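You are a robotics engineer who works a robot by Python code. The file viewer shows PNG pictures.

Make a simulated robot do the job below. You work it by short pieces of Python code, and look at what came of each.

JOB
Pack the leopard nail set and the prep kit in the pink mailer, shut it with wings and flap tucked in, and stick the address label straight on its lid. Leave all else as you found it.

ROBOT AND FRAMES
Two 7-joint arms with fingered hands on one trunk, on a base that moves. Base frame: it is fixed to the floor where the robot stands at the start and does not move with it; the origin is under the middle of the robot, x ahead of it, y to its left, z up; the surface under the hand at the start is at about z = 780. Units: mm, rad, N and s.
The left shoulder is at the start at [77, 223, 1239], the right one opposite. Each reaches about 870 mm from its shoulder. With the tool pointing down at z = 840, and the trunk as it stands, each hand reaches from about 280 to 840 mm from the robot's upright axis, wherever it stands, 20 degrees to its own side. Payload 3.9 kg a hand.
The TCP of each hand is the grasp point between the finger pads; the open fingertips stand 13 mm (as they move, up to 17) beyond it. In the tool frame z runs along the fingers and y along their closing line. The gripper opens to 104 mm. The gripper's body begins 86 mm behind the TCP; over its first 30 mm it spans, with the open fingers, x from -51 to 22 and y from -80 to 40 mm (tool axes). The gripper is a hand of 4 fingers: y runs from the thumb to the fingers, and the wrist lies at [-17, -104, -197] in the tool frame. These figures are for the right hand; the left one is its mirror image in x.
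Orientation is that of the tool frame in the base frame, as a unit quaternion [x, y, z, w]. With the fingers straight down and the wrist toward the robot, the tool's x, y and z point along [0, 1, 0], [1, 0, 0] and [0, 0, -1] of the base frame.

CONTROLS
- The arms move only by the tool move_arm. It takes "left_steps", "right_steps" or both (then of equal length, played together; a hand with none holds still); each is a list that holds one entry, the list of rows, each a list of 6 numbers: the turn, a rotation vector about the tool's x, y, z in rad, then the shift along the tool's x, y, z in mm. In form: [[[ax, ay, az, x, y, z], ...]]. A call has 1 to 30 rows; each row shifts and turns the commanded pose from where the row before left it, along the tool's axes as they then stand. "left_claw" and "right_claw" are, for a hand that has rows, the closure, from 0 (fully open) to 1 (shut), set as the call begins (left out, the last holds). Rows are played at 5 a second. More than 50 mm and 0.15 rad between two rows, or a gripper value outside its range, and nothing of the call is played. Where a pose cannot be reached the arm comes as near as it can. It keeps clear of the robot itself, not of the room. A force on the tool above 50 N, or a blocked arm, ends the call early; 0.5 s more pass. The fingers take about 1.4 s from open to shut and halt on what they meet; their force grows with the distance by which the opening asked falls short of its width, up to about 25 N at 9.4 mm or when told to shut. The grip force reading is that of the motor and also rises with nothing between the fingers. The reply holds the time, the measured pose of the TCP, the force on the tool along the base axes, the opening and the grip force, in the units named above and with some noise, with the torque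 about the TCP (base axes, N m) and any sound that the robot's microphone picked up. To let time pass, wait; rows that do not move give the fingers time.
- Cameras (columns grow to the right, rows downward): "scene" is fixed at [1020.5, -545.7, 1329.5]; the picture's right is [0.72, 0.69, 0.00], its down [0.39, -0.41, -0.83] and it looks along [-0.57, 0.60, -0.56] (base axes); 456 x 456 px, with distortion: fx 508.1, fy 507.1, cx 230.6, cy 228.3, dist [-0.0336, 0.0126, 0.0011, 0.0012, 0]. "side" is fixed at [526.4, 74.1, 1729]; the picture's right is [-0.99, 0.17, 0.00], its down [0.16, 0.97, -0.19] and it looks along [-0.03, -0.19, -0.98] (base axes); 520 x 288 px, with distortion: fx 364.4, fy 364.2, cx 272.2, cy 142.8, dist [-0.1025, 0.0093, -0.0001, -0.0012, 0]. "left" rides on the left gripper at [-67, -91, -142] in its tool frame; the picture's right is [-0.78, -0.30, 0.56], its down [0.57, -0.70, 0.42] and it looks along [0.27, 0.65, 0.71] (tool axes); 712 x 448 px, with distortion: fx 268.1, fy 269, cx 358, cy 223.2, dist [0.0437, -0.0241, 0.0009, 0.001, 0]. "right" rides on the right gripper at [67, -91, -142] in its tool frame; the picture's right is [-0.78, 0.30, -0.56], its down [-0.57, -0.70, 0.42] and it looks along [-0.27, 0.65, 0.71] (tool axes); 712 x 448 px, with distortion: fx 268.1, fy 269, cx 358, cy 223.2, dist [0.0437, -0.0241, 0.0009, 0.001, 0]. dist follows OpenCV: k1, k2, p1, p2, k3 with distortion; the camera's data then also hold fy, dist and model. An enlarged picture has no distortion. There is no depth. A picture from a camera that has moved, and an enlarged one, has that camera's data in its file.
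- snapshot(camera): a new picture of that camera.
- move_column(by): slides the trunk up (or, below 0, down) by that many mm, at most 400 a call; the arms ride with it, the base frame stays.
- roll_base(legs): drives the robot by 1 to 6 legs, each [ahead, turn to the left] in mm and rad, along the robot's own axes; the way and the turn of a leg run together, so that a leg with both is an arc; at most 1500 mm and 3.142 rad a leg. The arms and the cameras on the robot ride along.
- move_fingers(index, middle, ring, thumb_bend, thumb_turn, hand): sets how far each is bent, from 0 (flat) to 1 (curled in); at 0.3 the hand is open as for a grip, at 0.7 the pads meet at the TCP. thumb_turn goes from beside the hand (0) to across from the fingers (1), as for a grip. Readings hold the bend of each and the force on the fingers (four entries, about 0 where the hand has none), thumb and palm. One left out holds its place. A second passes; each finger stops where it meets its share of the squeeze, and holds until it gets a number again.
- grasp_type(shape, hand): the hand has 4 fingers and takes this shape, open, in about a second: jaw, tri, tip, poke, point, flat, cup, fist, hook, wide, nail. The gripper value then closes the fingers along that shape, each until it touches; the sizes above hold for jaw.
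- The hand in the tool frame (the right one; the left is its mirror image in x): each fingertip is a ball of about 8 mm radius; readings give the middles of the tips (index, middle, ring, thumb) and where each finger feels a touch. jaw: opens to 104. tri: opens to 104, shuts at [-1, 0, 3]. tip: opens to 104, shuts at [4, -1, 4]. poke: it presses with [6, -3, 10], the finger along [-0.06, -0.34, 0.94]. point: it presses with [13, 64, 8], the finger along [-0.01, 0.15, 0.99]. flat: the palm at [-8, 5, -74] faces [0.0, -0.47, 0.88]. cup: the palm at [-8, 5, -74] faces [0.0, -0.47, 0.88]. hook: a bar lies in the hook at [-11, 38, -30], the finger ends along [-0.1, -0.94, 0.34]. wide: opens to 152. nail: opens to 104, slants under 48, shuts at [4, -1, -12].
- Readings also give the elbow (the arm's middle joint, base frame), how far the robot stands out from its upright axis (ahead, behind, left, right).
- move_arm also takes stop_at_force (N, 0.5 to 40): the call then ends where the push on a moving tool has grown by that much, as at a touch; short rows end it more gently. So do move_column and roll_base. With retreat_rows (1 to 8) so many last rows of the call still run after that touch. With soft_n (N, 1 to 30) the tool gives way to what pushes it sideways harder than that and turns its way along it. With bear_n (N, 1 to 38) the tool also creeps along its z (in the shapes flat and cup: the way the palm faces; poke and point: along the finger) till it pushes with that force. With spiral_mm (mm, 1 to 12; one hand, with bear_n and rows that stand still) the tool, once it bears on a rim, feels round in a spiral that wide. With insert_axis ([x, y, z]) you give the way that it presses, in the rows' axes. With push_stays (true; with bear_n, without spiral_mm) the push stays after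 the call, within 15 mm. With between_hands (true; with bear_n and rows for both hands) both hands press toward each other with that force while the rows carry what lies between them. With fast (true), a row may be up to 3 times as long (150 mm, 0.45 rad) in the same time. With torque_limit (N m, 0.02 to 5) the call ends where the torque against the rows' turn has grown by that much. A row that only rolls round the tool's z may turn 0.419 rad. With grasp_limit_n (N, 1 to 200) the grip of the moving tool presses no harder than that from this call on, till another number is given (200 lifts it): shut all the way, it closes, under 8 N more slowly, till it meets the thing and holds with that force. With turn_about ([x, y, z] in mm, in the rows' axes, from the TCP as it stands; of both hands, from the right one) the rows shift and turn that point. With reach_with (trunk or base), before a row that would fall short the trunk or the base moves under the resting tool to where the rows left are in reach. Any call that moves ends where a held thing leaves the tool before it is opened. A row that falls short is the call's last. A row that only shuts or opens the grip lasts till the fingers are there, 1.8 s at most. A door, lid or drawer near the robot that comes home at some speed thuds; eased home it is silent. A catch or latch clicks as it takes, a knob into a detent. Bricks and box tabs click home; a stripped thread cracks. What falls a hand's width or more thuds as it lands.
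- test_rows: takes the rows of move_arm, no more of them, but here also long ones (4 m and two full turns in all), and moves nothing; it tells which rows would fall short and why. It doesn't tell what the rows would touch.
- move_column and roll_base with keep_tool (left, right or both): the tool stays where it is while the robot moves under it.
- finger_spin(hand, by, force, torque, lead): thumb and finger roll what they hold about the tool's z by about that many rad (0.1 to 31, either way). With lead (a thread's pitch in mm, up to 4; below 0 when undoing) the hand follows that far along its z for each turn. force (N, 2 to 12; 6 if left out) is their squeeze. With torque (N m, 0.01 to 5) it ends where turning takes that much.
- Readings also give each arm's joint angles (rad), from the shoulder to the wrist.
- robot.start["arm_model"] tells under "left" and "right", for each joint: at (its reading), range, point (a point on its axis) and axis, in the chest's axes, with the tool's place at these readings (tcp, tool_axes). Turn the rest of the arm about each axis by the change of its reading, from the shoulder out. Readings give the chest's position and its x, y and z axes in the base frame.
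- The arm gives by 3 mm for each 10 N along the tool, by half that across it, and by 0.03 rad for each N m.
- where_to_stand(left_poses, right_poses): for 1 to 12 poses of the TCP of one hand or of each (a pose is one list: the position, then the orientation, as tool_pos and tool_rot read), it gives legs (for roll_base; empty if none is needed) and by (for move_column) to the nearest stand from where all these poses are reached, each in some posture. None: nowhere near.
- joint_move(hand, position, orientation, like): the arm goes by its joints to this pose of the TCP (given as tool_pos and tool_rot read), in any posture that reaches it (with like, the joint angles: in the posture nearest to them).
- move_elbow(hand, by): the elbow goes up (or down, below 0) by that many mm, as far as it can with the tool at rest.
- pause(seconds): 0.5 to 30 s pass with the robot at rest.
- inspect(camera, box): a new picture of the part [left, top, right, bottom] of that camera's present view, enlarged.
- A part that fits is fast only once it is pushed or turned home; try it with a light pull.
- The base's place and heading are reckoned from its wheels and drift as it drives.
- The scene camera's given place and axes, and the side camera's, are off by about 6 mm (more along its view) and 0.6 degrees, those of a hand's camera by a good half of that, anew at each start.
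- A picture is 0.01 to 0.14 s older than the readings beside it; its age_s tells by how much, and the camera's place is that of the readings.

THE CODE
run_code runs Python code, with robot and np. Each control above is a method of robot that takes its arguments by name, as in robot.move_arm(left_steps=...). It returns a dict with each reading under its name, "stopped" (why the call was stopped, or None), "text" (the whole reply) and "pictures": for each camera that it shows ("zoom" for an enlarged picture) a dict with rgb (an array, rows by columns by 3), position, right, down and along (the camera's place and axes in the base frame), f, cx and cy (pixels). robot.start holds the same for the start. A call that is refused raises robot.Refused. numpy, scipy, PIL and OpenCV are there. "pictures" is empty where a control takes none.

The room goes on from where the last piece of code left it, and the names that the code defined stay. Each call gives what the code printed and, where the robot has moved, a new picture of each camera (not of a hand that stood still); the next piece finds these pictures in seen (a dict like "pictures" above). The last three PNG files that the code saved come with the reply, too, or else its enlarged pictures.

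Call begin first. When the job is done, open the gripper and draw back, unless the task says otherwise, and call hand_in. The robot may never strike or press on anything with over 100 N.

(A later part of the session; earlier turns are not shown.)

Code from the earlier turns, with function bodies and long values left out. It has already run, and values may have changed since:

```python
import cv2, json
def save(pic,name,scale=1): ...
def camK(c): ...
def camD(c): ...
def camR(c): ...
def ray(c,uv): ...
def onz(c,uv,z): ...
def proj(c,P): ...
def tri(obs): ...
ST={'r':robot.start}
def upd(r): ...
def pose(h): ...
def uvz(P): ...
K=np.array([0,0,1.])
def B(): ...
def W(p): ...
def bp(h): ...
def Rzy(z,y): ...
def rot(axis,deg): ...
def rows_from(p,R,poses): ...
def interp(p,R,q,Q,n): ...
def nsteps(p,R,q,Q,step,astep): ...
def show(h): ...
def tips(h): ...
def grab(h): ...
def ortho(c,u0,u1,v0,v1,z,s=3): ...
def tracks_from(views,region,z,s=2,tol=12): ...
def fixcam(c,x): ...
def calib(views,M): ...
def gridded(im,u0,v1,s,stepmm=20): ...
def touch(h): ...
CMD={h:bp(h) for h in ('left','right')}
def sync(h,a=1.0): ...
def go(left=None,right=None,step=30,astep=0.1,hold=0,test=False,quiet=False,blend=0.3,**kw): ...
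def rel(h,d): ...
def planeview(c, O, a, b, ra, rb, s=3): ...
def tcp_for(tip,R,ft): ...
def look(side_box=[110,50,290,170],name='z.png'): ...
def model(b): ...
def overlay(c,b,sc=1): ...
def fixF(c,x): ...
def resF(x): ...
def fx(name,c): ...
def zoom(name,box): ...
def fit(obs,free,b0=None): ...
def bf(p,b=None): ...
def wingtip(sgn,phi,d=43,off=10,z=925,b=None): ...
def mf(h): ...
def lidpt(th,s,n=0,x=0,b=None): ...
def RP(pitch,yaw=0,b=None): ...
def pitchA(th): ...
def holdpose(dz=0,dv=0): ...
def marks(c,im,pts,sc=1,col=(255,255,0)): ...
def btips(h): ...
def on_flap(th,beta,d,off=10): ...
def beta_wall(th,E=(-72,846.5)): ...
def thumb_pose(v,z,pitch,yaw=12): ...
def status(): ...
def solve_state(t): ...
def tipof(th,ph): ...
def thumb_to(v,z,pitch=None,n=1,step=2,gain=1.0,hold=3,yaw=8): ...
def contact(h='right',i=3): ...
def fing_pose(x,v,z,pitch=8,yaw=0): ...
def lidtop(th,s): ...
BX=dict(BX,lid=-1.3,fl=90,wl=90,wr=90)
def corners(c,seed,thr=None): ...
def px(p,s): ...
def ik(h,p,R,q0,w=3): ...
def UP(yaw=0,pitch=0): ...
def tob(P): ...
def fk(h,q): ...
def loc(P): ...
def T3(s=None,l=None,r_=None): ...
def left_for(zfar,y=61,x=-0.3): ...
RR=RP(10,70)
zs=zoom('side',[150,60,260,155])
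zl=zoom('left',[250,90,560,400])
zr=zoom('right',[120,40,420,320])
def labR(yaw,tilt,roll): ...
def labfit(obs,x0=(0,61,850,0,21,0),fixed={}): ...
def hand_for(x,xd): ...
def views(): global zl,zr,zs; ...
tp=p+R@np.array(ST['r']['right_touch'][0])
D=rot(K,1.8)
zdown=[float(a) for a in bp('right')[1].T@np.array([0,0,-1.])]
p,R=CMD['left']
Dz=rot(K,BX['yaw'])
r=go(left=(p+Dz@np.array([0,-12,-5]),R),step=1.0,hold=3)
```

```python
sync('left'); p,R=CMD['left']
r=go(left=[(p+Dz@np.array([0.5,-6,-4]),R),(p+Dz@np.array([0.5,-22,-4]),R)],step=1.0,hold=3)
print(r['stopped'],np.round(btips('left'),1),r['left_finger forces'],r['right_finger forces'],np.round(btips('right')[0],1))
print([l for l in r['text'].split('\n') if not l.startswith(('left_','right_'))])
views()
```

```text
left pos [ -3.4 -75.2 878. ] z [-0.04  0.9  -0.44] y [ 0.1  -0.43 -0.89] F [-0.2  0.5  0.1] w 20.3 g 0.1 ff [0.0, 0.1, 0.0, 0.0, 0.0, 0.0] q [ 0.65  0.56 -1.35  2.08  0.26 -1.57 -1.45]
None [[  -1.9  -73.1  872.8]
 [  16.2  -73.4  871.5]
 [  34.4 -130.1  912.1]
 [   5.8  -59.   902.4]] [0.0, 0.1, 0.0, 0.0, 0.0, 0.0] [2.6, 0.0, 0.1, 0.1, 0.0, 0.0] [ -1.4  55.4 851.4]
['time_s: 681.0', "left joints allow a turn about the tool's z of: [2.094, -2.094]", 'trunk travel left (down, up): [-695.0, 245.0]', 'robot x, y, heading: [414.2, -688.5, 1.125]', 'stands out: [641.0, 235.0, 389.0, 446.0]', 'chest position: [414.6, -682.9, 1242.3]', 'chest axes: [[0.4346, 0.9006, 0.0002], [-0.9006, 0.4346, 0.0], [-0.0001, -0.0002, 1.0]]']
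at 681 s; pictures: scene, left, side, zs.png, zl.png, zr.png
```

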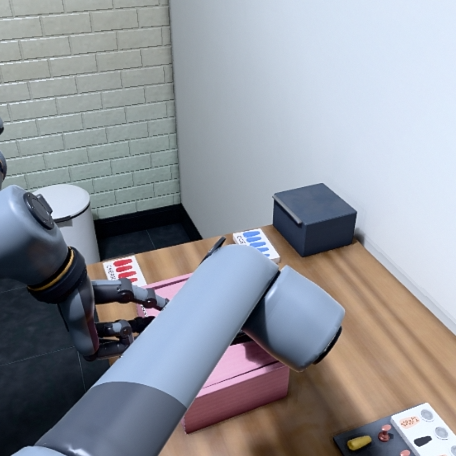

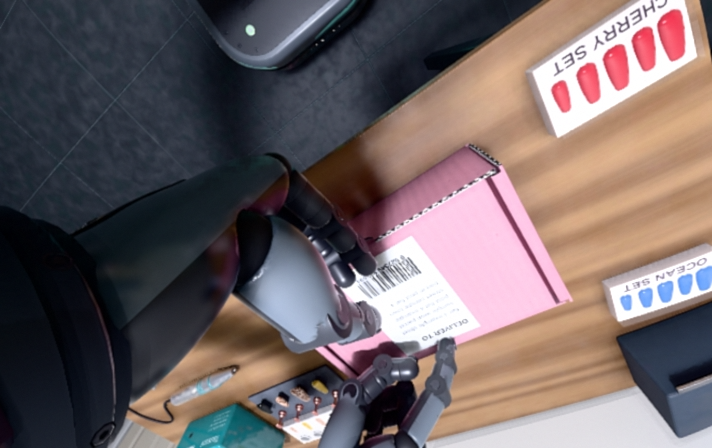

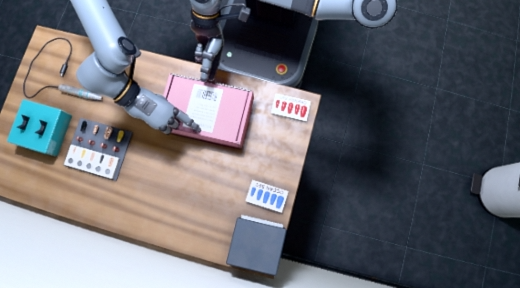

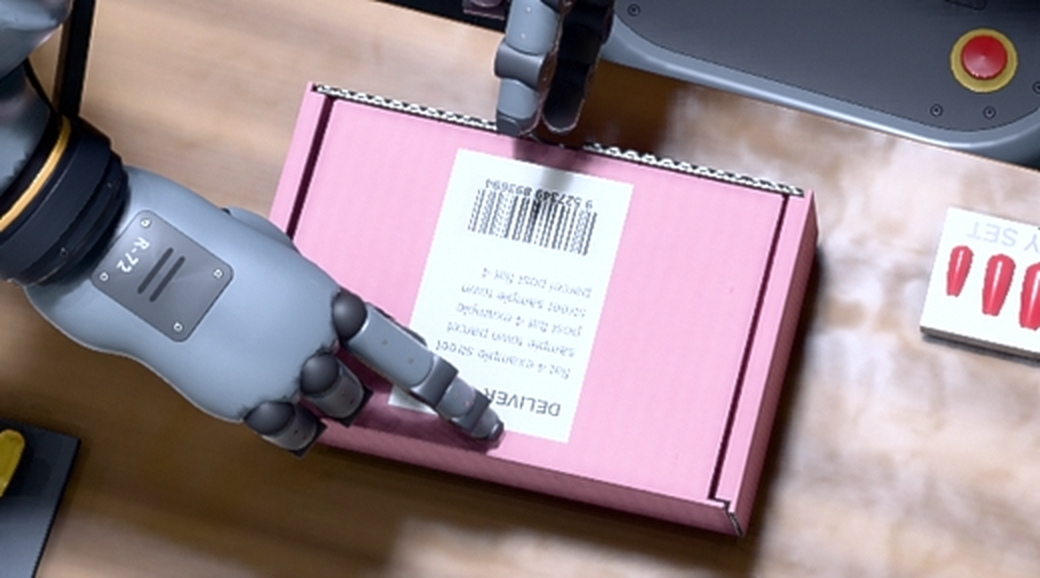

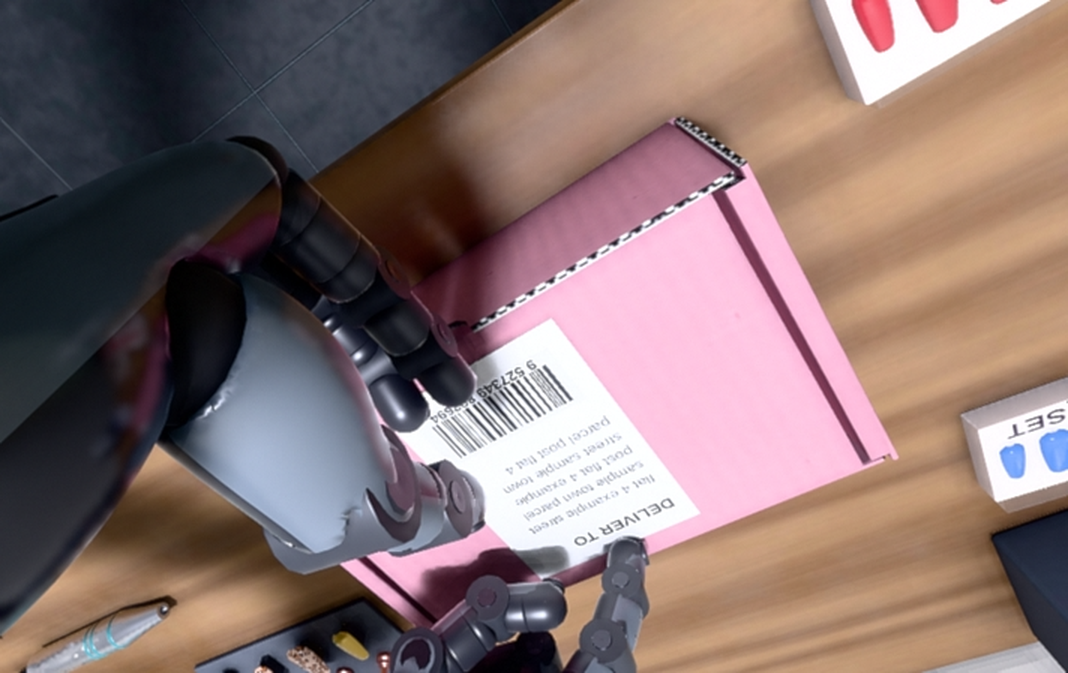

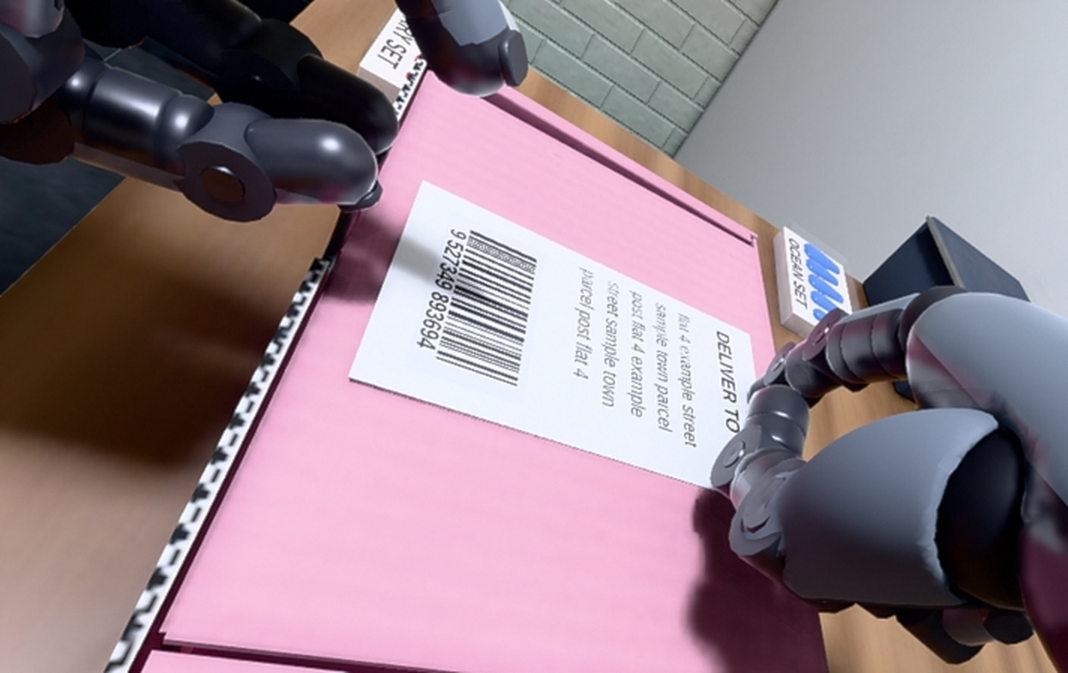

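```python
sync('left'); p,R=CMD['left']
r=go(left=[(p+np.array([0,-10,25]),R),([-120,-70,950],UP(2,22)),([-190,-20,950],UP(-10,20))],step=20,hold=1)
def dab(x,y,F=5,zs_=858,hold=6,R=None,lift=866):
    R=RR if R is None else R
    sync('right'); tipP=np.array(ST['r']['right_fingertips'][0])
    p=CMD['right'][0]; cur=tips('right')[0]
    go(right=[(p+[0,0,max(0,lift-cur[2])],None),(tcp_for(bf([x,y,lift]),R,tipP),R),(tcp_for(bf([x,y,zs_-(55-y)*0.023]),R,tipP),R)],step=12,quiet=True,hold=1)
    zd=[float(a) for a in bp('right')[1].T@np.array([0,0,-1.])]
    r=go(right=(None,None),hold=hold,bear_n=F,insert_axis=zd,quiet=True)
    print((x,y),np.round(btips('right')[0],1),r['right_finger forces'],np.round(mf('right'),1),r['stopped'],[l for l in r['text'].split('\n') if 'sound' in l.lower() or 'heard' in l.lower()])
    return r
zd=[float(a) for a in bp('right')[1].T@np.array([0,0,-1.])]
r=go(right=(None,None),hold=8,bear_n=5,insert_axis=zd); print(np.round(btips('right')[0],1))
r=dab(0,2,5,zs_=856,hold=10)
views()
```

```text
left pos [-191.7  -17.9  950.3] z [ 0.16  0.92 -0.34] y [-0.06 -0.34 -0.94] F [ 0.4  0.1 -0.4] w 20.3 g 0.1 ff [0.1, 0.0, 0.0, 0.0, 0.0, 0.0] q [ 0.52  1.33 -1.08  2.4   0.46 -1.1  -1.88]
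right pos [ 48.9  47.4 839.8] z [-0.17  0.05 -0.98] y [-0.94  0.31  0.18] F [-0.5 -0.1  3.9] w 95.9 g 0.1 ff [3.9, 0.0, 0.0, 0.0, 0.0, 0.0] q [ 0.72  0.71 -0.93  1.53  1.49 -0.78 -0.7 ]
[ -1.5  55.4 851.2]
(0, 2) [ -0.5   2.7 849.9] [6.0, 0.0, 0.1, 0.0, 0.0, 0.0] [ 0.5 -0.4  3.4] None []
at 691 s; pictures: scene, right, left, side, zs.png, zl.png, zr.png
```

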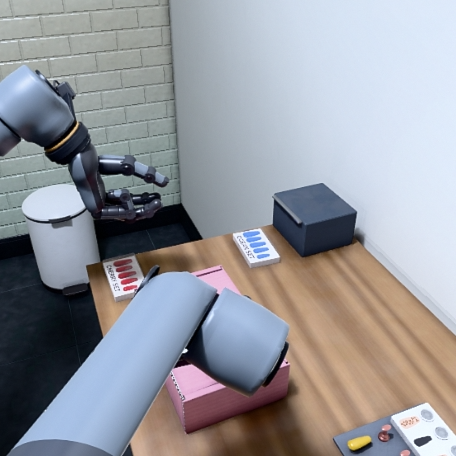

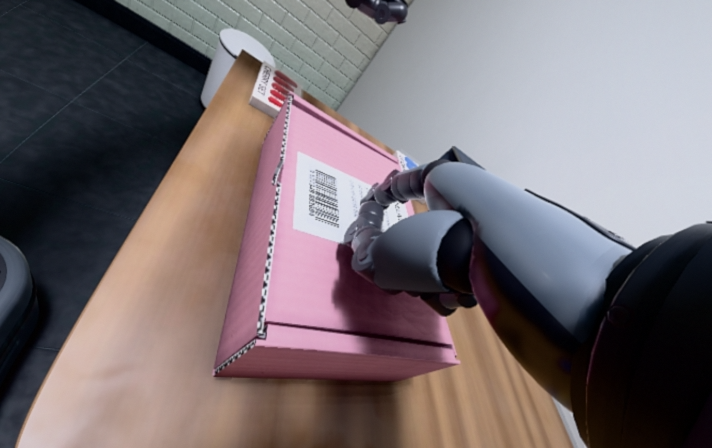

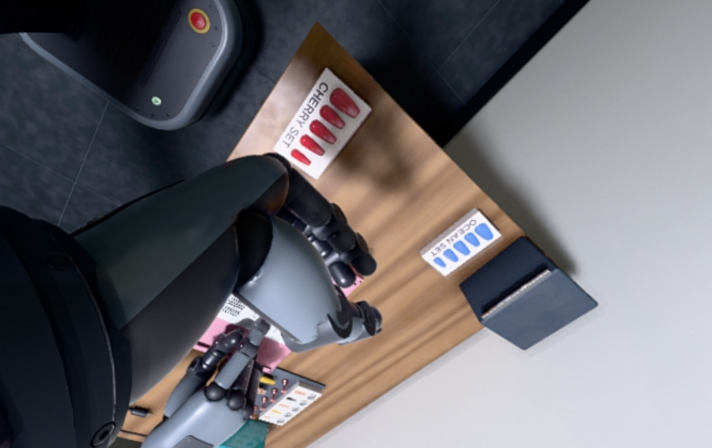

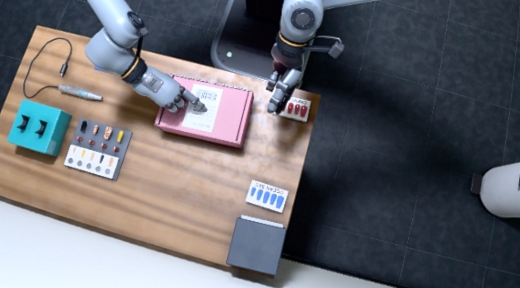

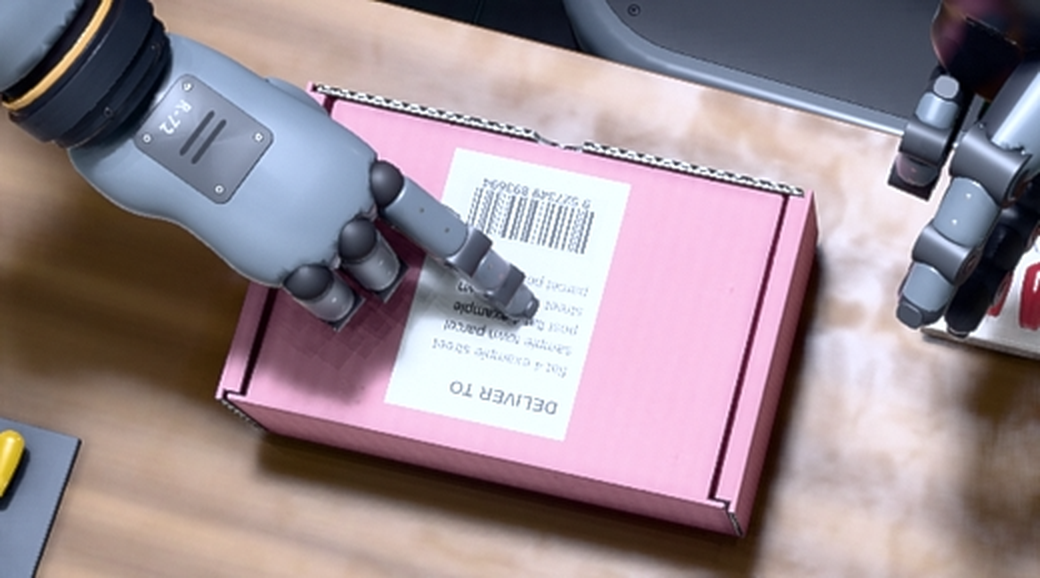

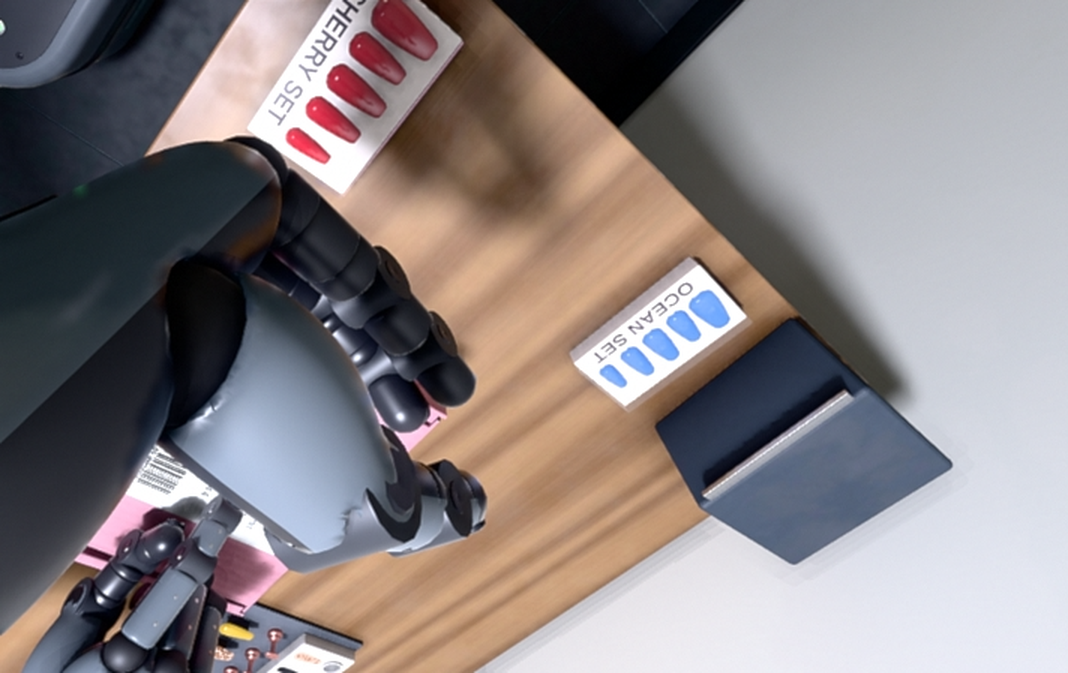

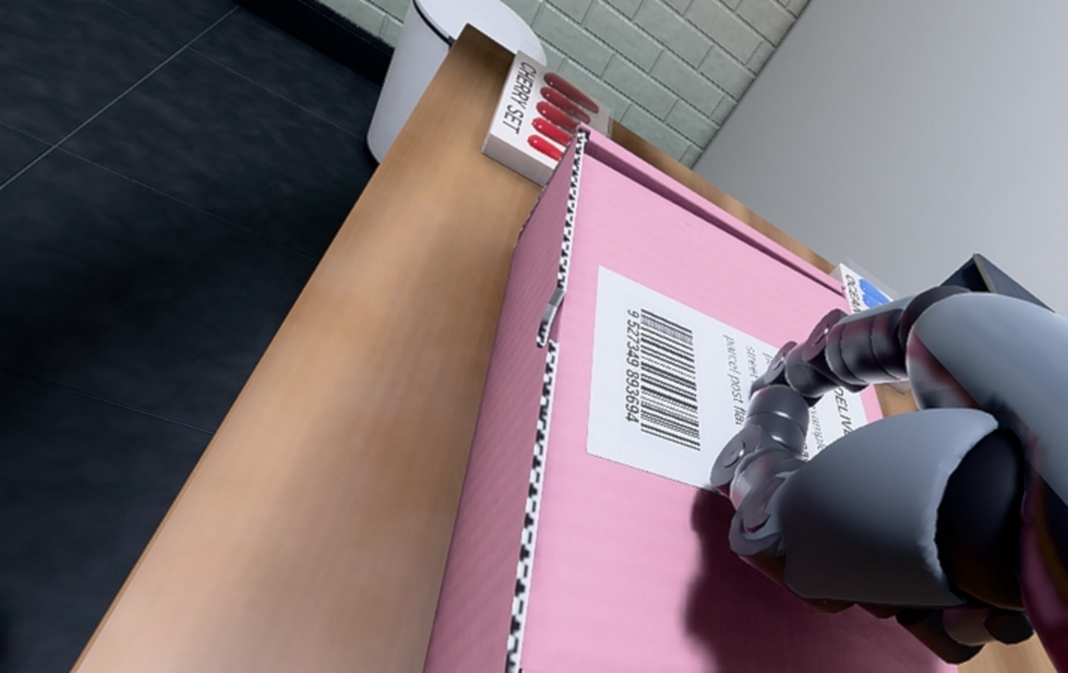

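```python
for (x_,y_) in [(-27,16),(-27,49),(2,49),(30,49),(30,16),(2,16),(2,-14),(30,-14),(-27,-14)]:
    r=dab(x_,y_,6,zs_=856,hold=8)
    if btips('right')[0][2]<845.5: print('sinks'); break
zs=zoom('side',[150,60,260,155]); save(zs,'zs.png',2)
zr=zoom('right',[120,40,420,320]); save(zr,'zr.png',1.5)
```

```text
(-27, 16) [-27.7  15.7 851.6] [6.1, 0.0, 0.0, 0.0, 0.0, 0.0] [ 1.3 -0.3  4.1] None []
(-27, 49) [-29.3  49.7 851.2] [5.3, 0.0, 0.1, 0.0, 0.0, 0.1] [ 0.8 -0.8  5.2] None []
(2, 49) [  3.   48.8 851.7] [6.3, 0.0, 0.0, 0.1, 0.0, 0.0] [ 1.1 -0.4  4.9] None []
(30, 49) [ 31.7  47.9 849.5] [6.0, 0.1, 0.0, 0.1, 0.0, 0.1] [ 1.4 -0.5  4.1] None []
(30, 16) [ 28.3  17.  849.7] [6.3, 0.0, 0.0, 0.0, 0.0, 0.0] [ 1.  -0.1  4.6] None []
(2, 16) [  2.   15.8 850.7] [5.2, 0.1, 0.0, 0.0, 0.0, 0.0] [ 1.1 -0.6  4.5] None []
(2, -14) [  2.8 -14.3 848.6] [6.9, 0.0, 0.0, 0.1, 0.1, 0.1] [ 1.2 -0.9  4.6] None []
(30, -14) [ 32.  -14.  849.4] [5.9, 0.0, 0.1, 0.0, 0.0, 0.0] [ 1.2 -0.6  5. ] None []
(-27, -14) [-27.4 -13.7 848.3] [6.3, 0.1, 0.0, 0.0, 0.0, 0.1] [ 1.1 -0.2  4.3] None []
at 727 s; pictures: scene, right, side, zs.png, zr.png
```

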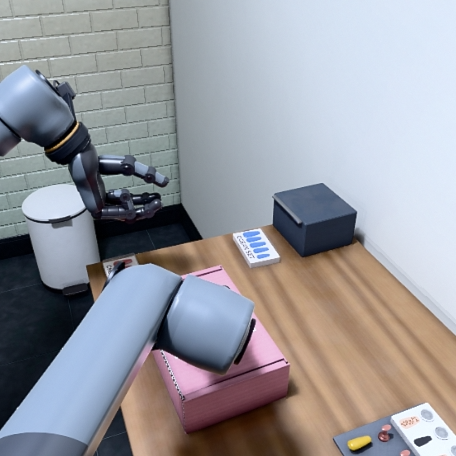

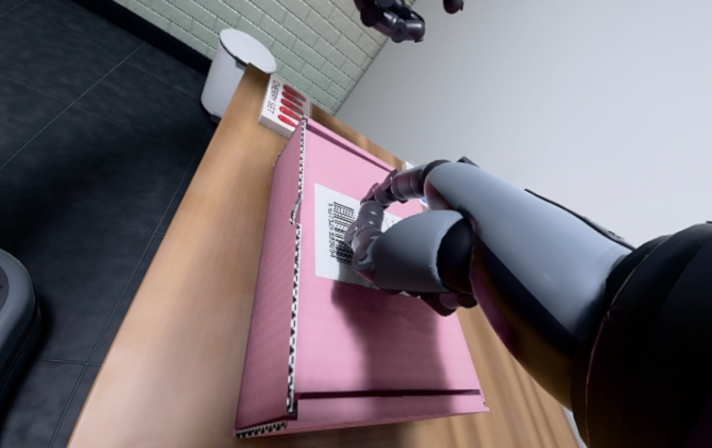

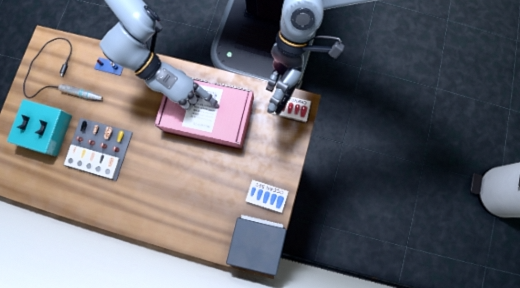

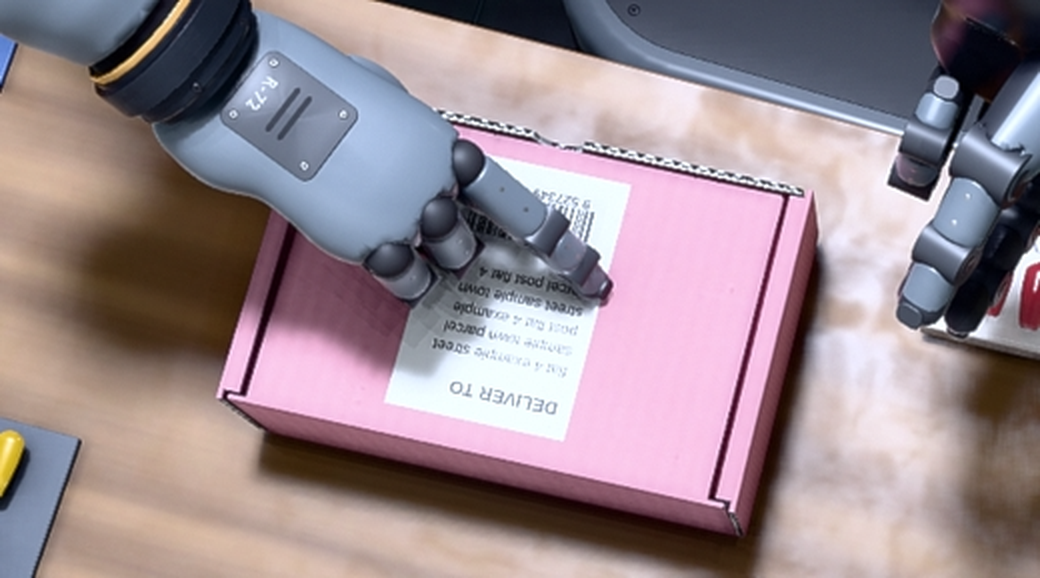

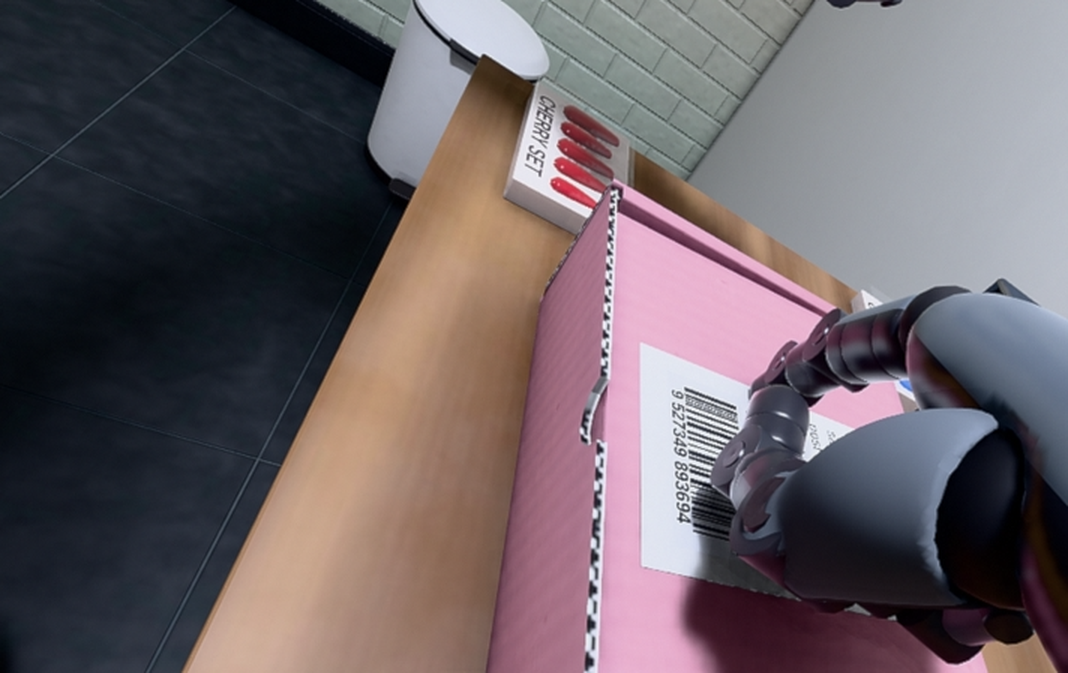

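```python
for (x_,y_) in [(-27,-45),(2,-45),(30,-45)]:
    r=dab(x_,y_,6,zs_=856,hold=8)
r=dab(2,1,10,zs_=856,hold=14)
sync('right'); p=CMD['right'][0]
r=go(right=[(p+[0,0,20],None),([170,30,915],RR)],step=15,hold=1)
zs=zoom('side',[150,60,260,155]); save(zs,'zs.png',2)
zr=zoom('right',[150,80,400,330]); save(zr,'zr.png',1.5)
```

```text
(-27, -45) [-27.8 -43.7 848.6] [6.6, 0.0, 0.1, 0.0, 0.0, 0.0] [ 0.8 -0.1  4.4] None []
(2, -45) [  3.2 -46.  848.2] [6.7, 0.1, 0.0, 0.0, 0.0, 0.0] [0.5 0.4 4.2] None []
(30, -45) [ 29.3 -45.1 848.6] [5.5, 0.0, 0.0, 0.0, 0.1, 0.0] [ 0.9 -0.3  4.3] None []
(2, 1) [  0.2   2.8 849.2] [10.5, 0.1, 0.0, 0.0, 0.1, 0.0] [ 1.1 -0.7  8.4] None []
right pos [170.3  31.6 913.1] z [-0.14  0.04 -0.99] y [-0.94  0.3   0.15] F [ 0.2 -0.1  0.1] w 96.3 g 0.2 ff [0.0, 0.0, 0.1, 0.0, 0.1, 0.0] q [ 0.61  0.99 -0.67  1.72  1.68 -0.99 -0.79]
at 746 s; pictures: scene, right, side, zs.png, zr.png
```

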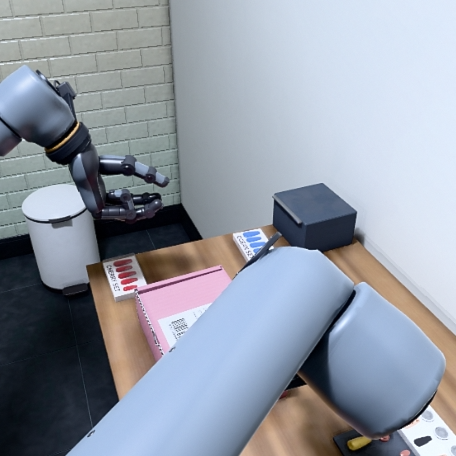

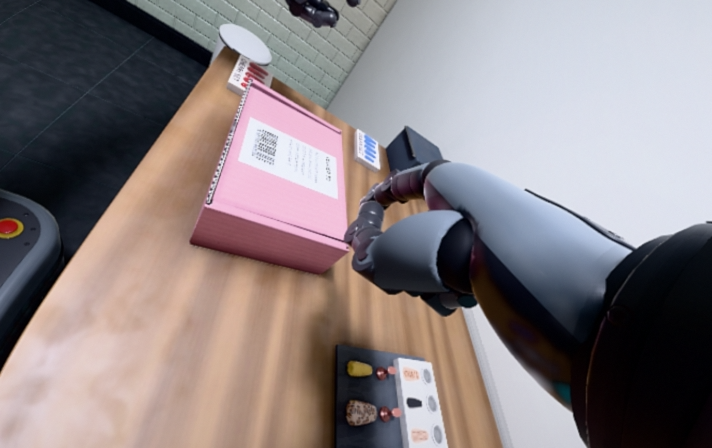

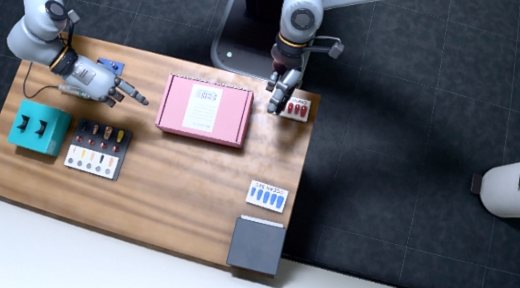

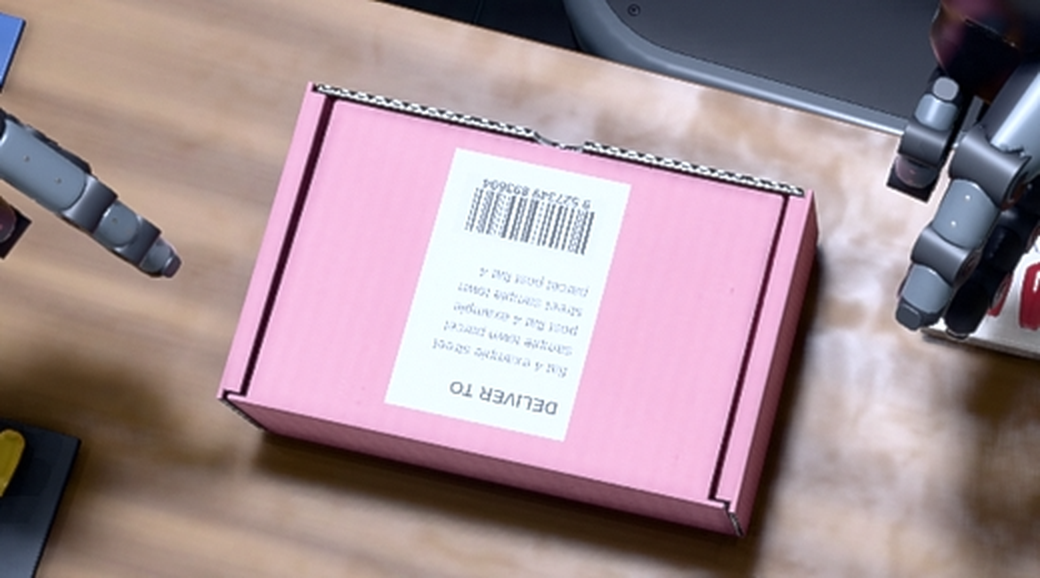

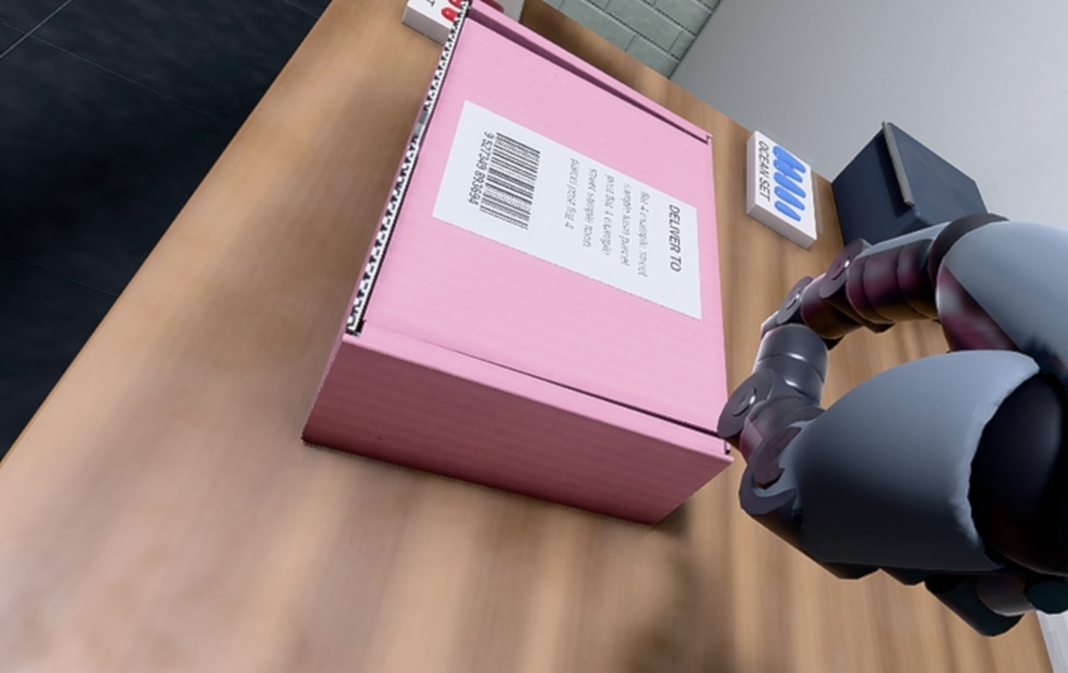

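```python
def labq(c):
    im=c['rgb'].astype(np.float32); m=((im[...,1]>im[...,0]-12)&(im[...,1]>225)).astype(np.uint8)
    m[:60]=0;m[:,:170]=0;m[:,340:]=0;m[235:]=0
    m=cv2.morphologyEx(m,cv2.MORPH_CLOSE,np.ones((5,5),np.uint8))
    cn=max(cv2.findContours(m,cv2.RETR_EXTERNAL,cv2.CHAIN_APPROX_NONE)[0],key=cv2.contourArea)[:,0].astype(float)
    P=np.array([loc(onz(c,uv,843.5))[:2] for uv in cn],np.float32)
    (cx,cy),(w,h),a=cv2.minAreaRect(cv2.convexHull(P)); return np.round([cx,cy,w,h,(a+45)%90-45],2)
zs0=zs; print('before',labq(zs0))
sync('right')
r=dab(2,1,1.5,zs_=855,hold=10,lift=875)
sync('right'); p=CMD['right'][0]; zd=[float(a) for a in bp('right')[1].T@np.array([0,0,-1.])]
for k in range(3):
    r=go(right=(CMD['right'][0]+Dz@np.array([2.5,0,0]),None),step=1,hold=2,bear_n=1.5,insert_axis=zd,quiet=True)
    print(np.round(btips('right')[0],1),r['right_finger forces'],np.round(mf('right'),1))
sync('right'); p=CMD['right'][0]
r=go(right=[(p+[0,0,20],None),([170,30,915],RR)],step=15,hold=1)
zs=zoom('side',[150,60,260,155]); save(zs,'zs.png',2); print('after',labq(zs))
d=np.abs(zs['rgb'].astype(int)-zs0['rgb'].astype(int)).max(2); save(np.clip(d*4,0,255).astype(np.uint8),'d.png',2)
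```

```text
before [  4.25   0.76  76.46 114.33   0.32]
(2, 1) [  1.4   1.  850.9] [0.9, 0.0, 0.0, 0.1, 0.1, 0.0] [0.4 0.1 1.1] None []
[  2.4   1.1 850.5] [1.7, 0.0, 0.0, 0.0, 0.1, 0.0] [-0.8  0.2  1. ]
[  5.2   1.4 850.4] [1.9, 0.0, 0.0, 0.0, 0.0, 0.0] [-0.7  0.1  1.5]
[  9.1   0.4 849.7] [2.1, 0.1, 0.1, 0.0, 0.0, 0.0] [-0.6 -0.2  1.8]
right pos [170.2  31.4 915.2] z [-0.16  0.05 -0.99] y [-0.94  0.3   0.17] F [1.  0.9 0. ] w 96.0 g 0.0 ff [0.0, 0.1, 0.0, 0.0, 0.0, 0.0] q [ 0.6   1.   -0.65  1.72  1.7  -0.99 -0.81]
after [  4.25   0.82  76.46 114.23   0.32]
at 759 s; pictures: scene, side, zs.png, d.png
```

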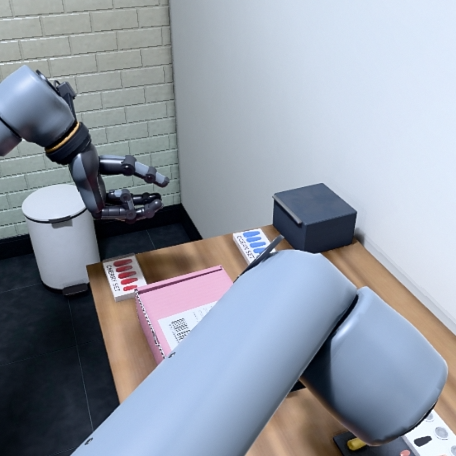

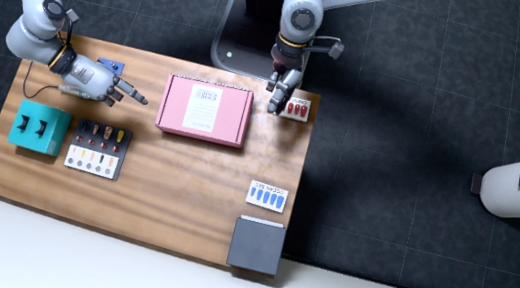

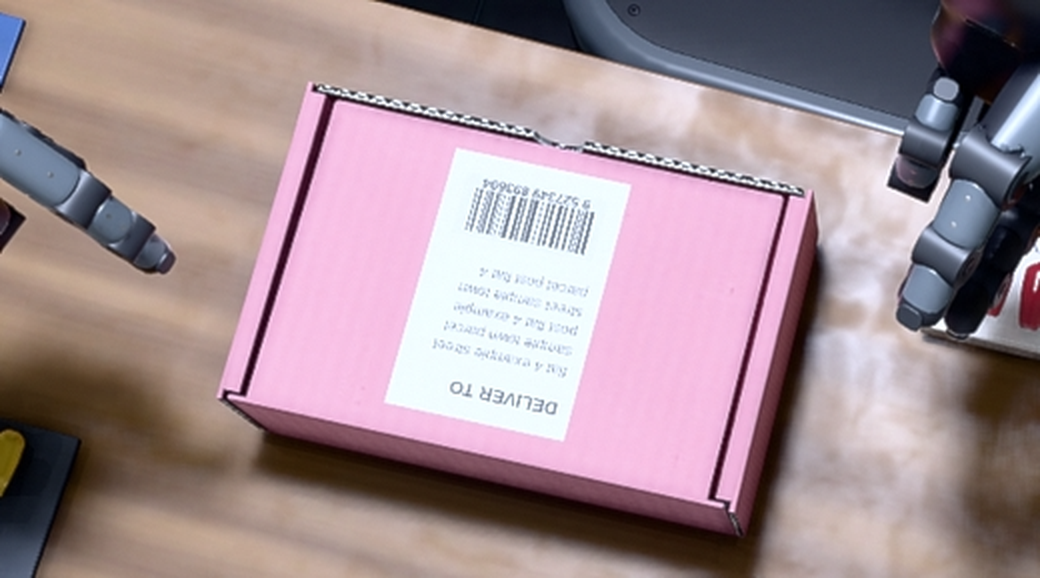

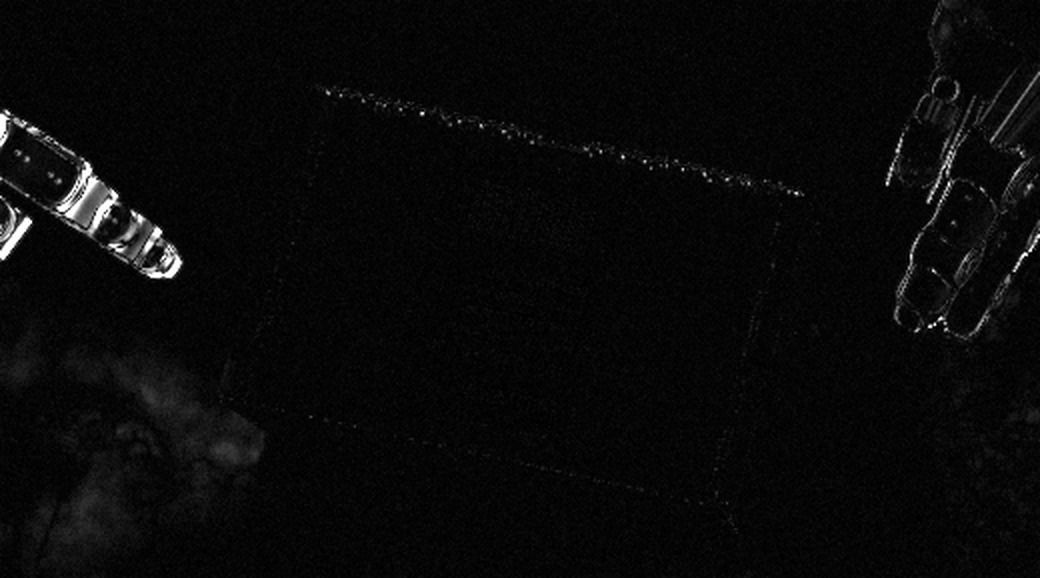

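```python
sync('left'); sync('right')
r=go(left=([-330,20,1020],UP(0,5)),right=([230,-20,1000],RP(5,20)),step=25,hold=1)
r=upd(robot.grasp_type(shape='jaw',hand='right')); r=upd(robot.grasp_type(shape='jaw',hand='left'))
r=go(left=(None,None),right=(None,None),hold=3,left_claw=0,right_claw=0,grasp_limit_n=200)
r=upd(robot.move_column(by=150)); sync('left'); sync('right'); print(r['stopped'],bp('left')[0],bp('right')[0])
r=upd(robot.pause(seconds=3))
a=robot.snapshot(camera='side')['pictures']['side']; b=robot.snapshot(camera='scene')['pictures']['scene']
s0=robot.start['pictures']
save(np.vstack([s0['side']['rgb'],a['rgb']]),'cmp_side.png',2)
save(np.hstack([s0['scene']['rgb'],b['rgb']]),'cmp_scene.png',1.5)
zf=zoom('scene',[120,250,310,440]); save(zf,'fin.png',2)
```

```text
left pos [-330.2   18.6 1018.8] z [ 0.    1.   -0.09] y [-0.   -0.09 -1.  ] F [ 0.5 -0.3 -0.4] w 20.3 g 0.1 ff [0.0, 0.0, 0.0, 0.2, 0.0, 0.1] q [ 0.29  1.76 -0.87  2.35  0.22 -0.7  -1.54]
right pos [ 228.2  -21.8 1000.9] z [-0.04  0.08 -1.  ] y [-0.37  0.92  0.09] F [0.5 0.9 0.2] w 96.0 g 0.0 ff [0.1, 0.1, 0.0, 0.1, 0.0, 0.1] q [ 0.28  1.4  -0.49  2.31  0.89 -0.89  0.65]
left pos [-330.    18.4 1018.7] z [ 0.01  1.   -0.09] y [-0.   -0.09 -1.  ] F [ 0.4 -0.6 -0.7] w 102.9 g 0.0 ff [0.1, 0.0, 0.1, 0.0, 0.0, 0.0] q [ 0.3   1.76 -0.87  2.35  0.22 -0.7  -1.54]
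right pos [ 228.2  -21.8 1000.9] z [-0.03  0.08 -1.  ] y [-0.37  0.92  0.09] F [-0.7  0.7  0.1] w 103.2 g 0.0 ff [0.1, 0.0, 0.0, 0.0, 0.1, 0.0] q [ 0.28  1.4  -0.49  2.31  0.89 -0.89  0.64]
None [-328.957   19.55  1169.3  ] [ 229.201  -21.459 1149.2  ]
at 769 s; pictures: scene, right, left, side, cmp_side.png, cmp_scene.png, fin.png
```

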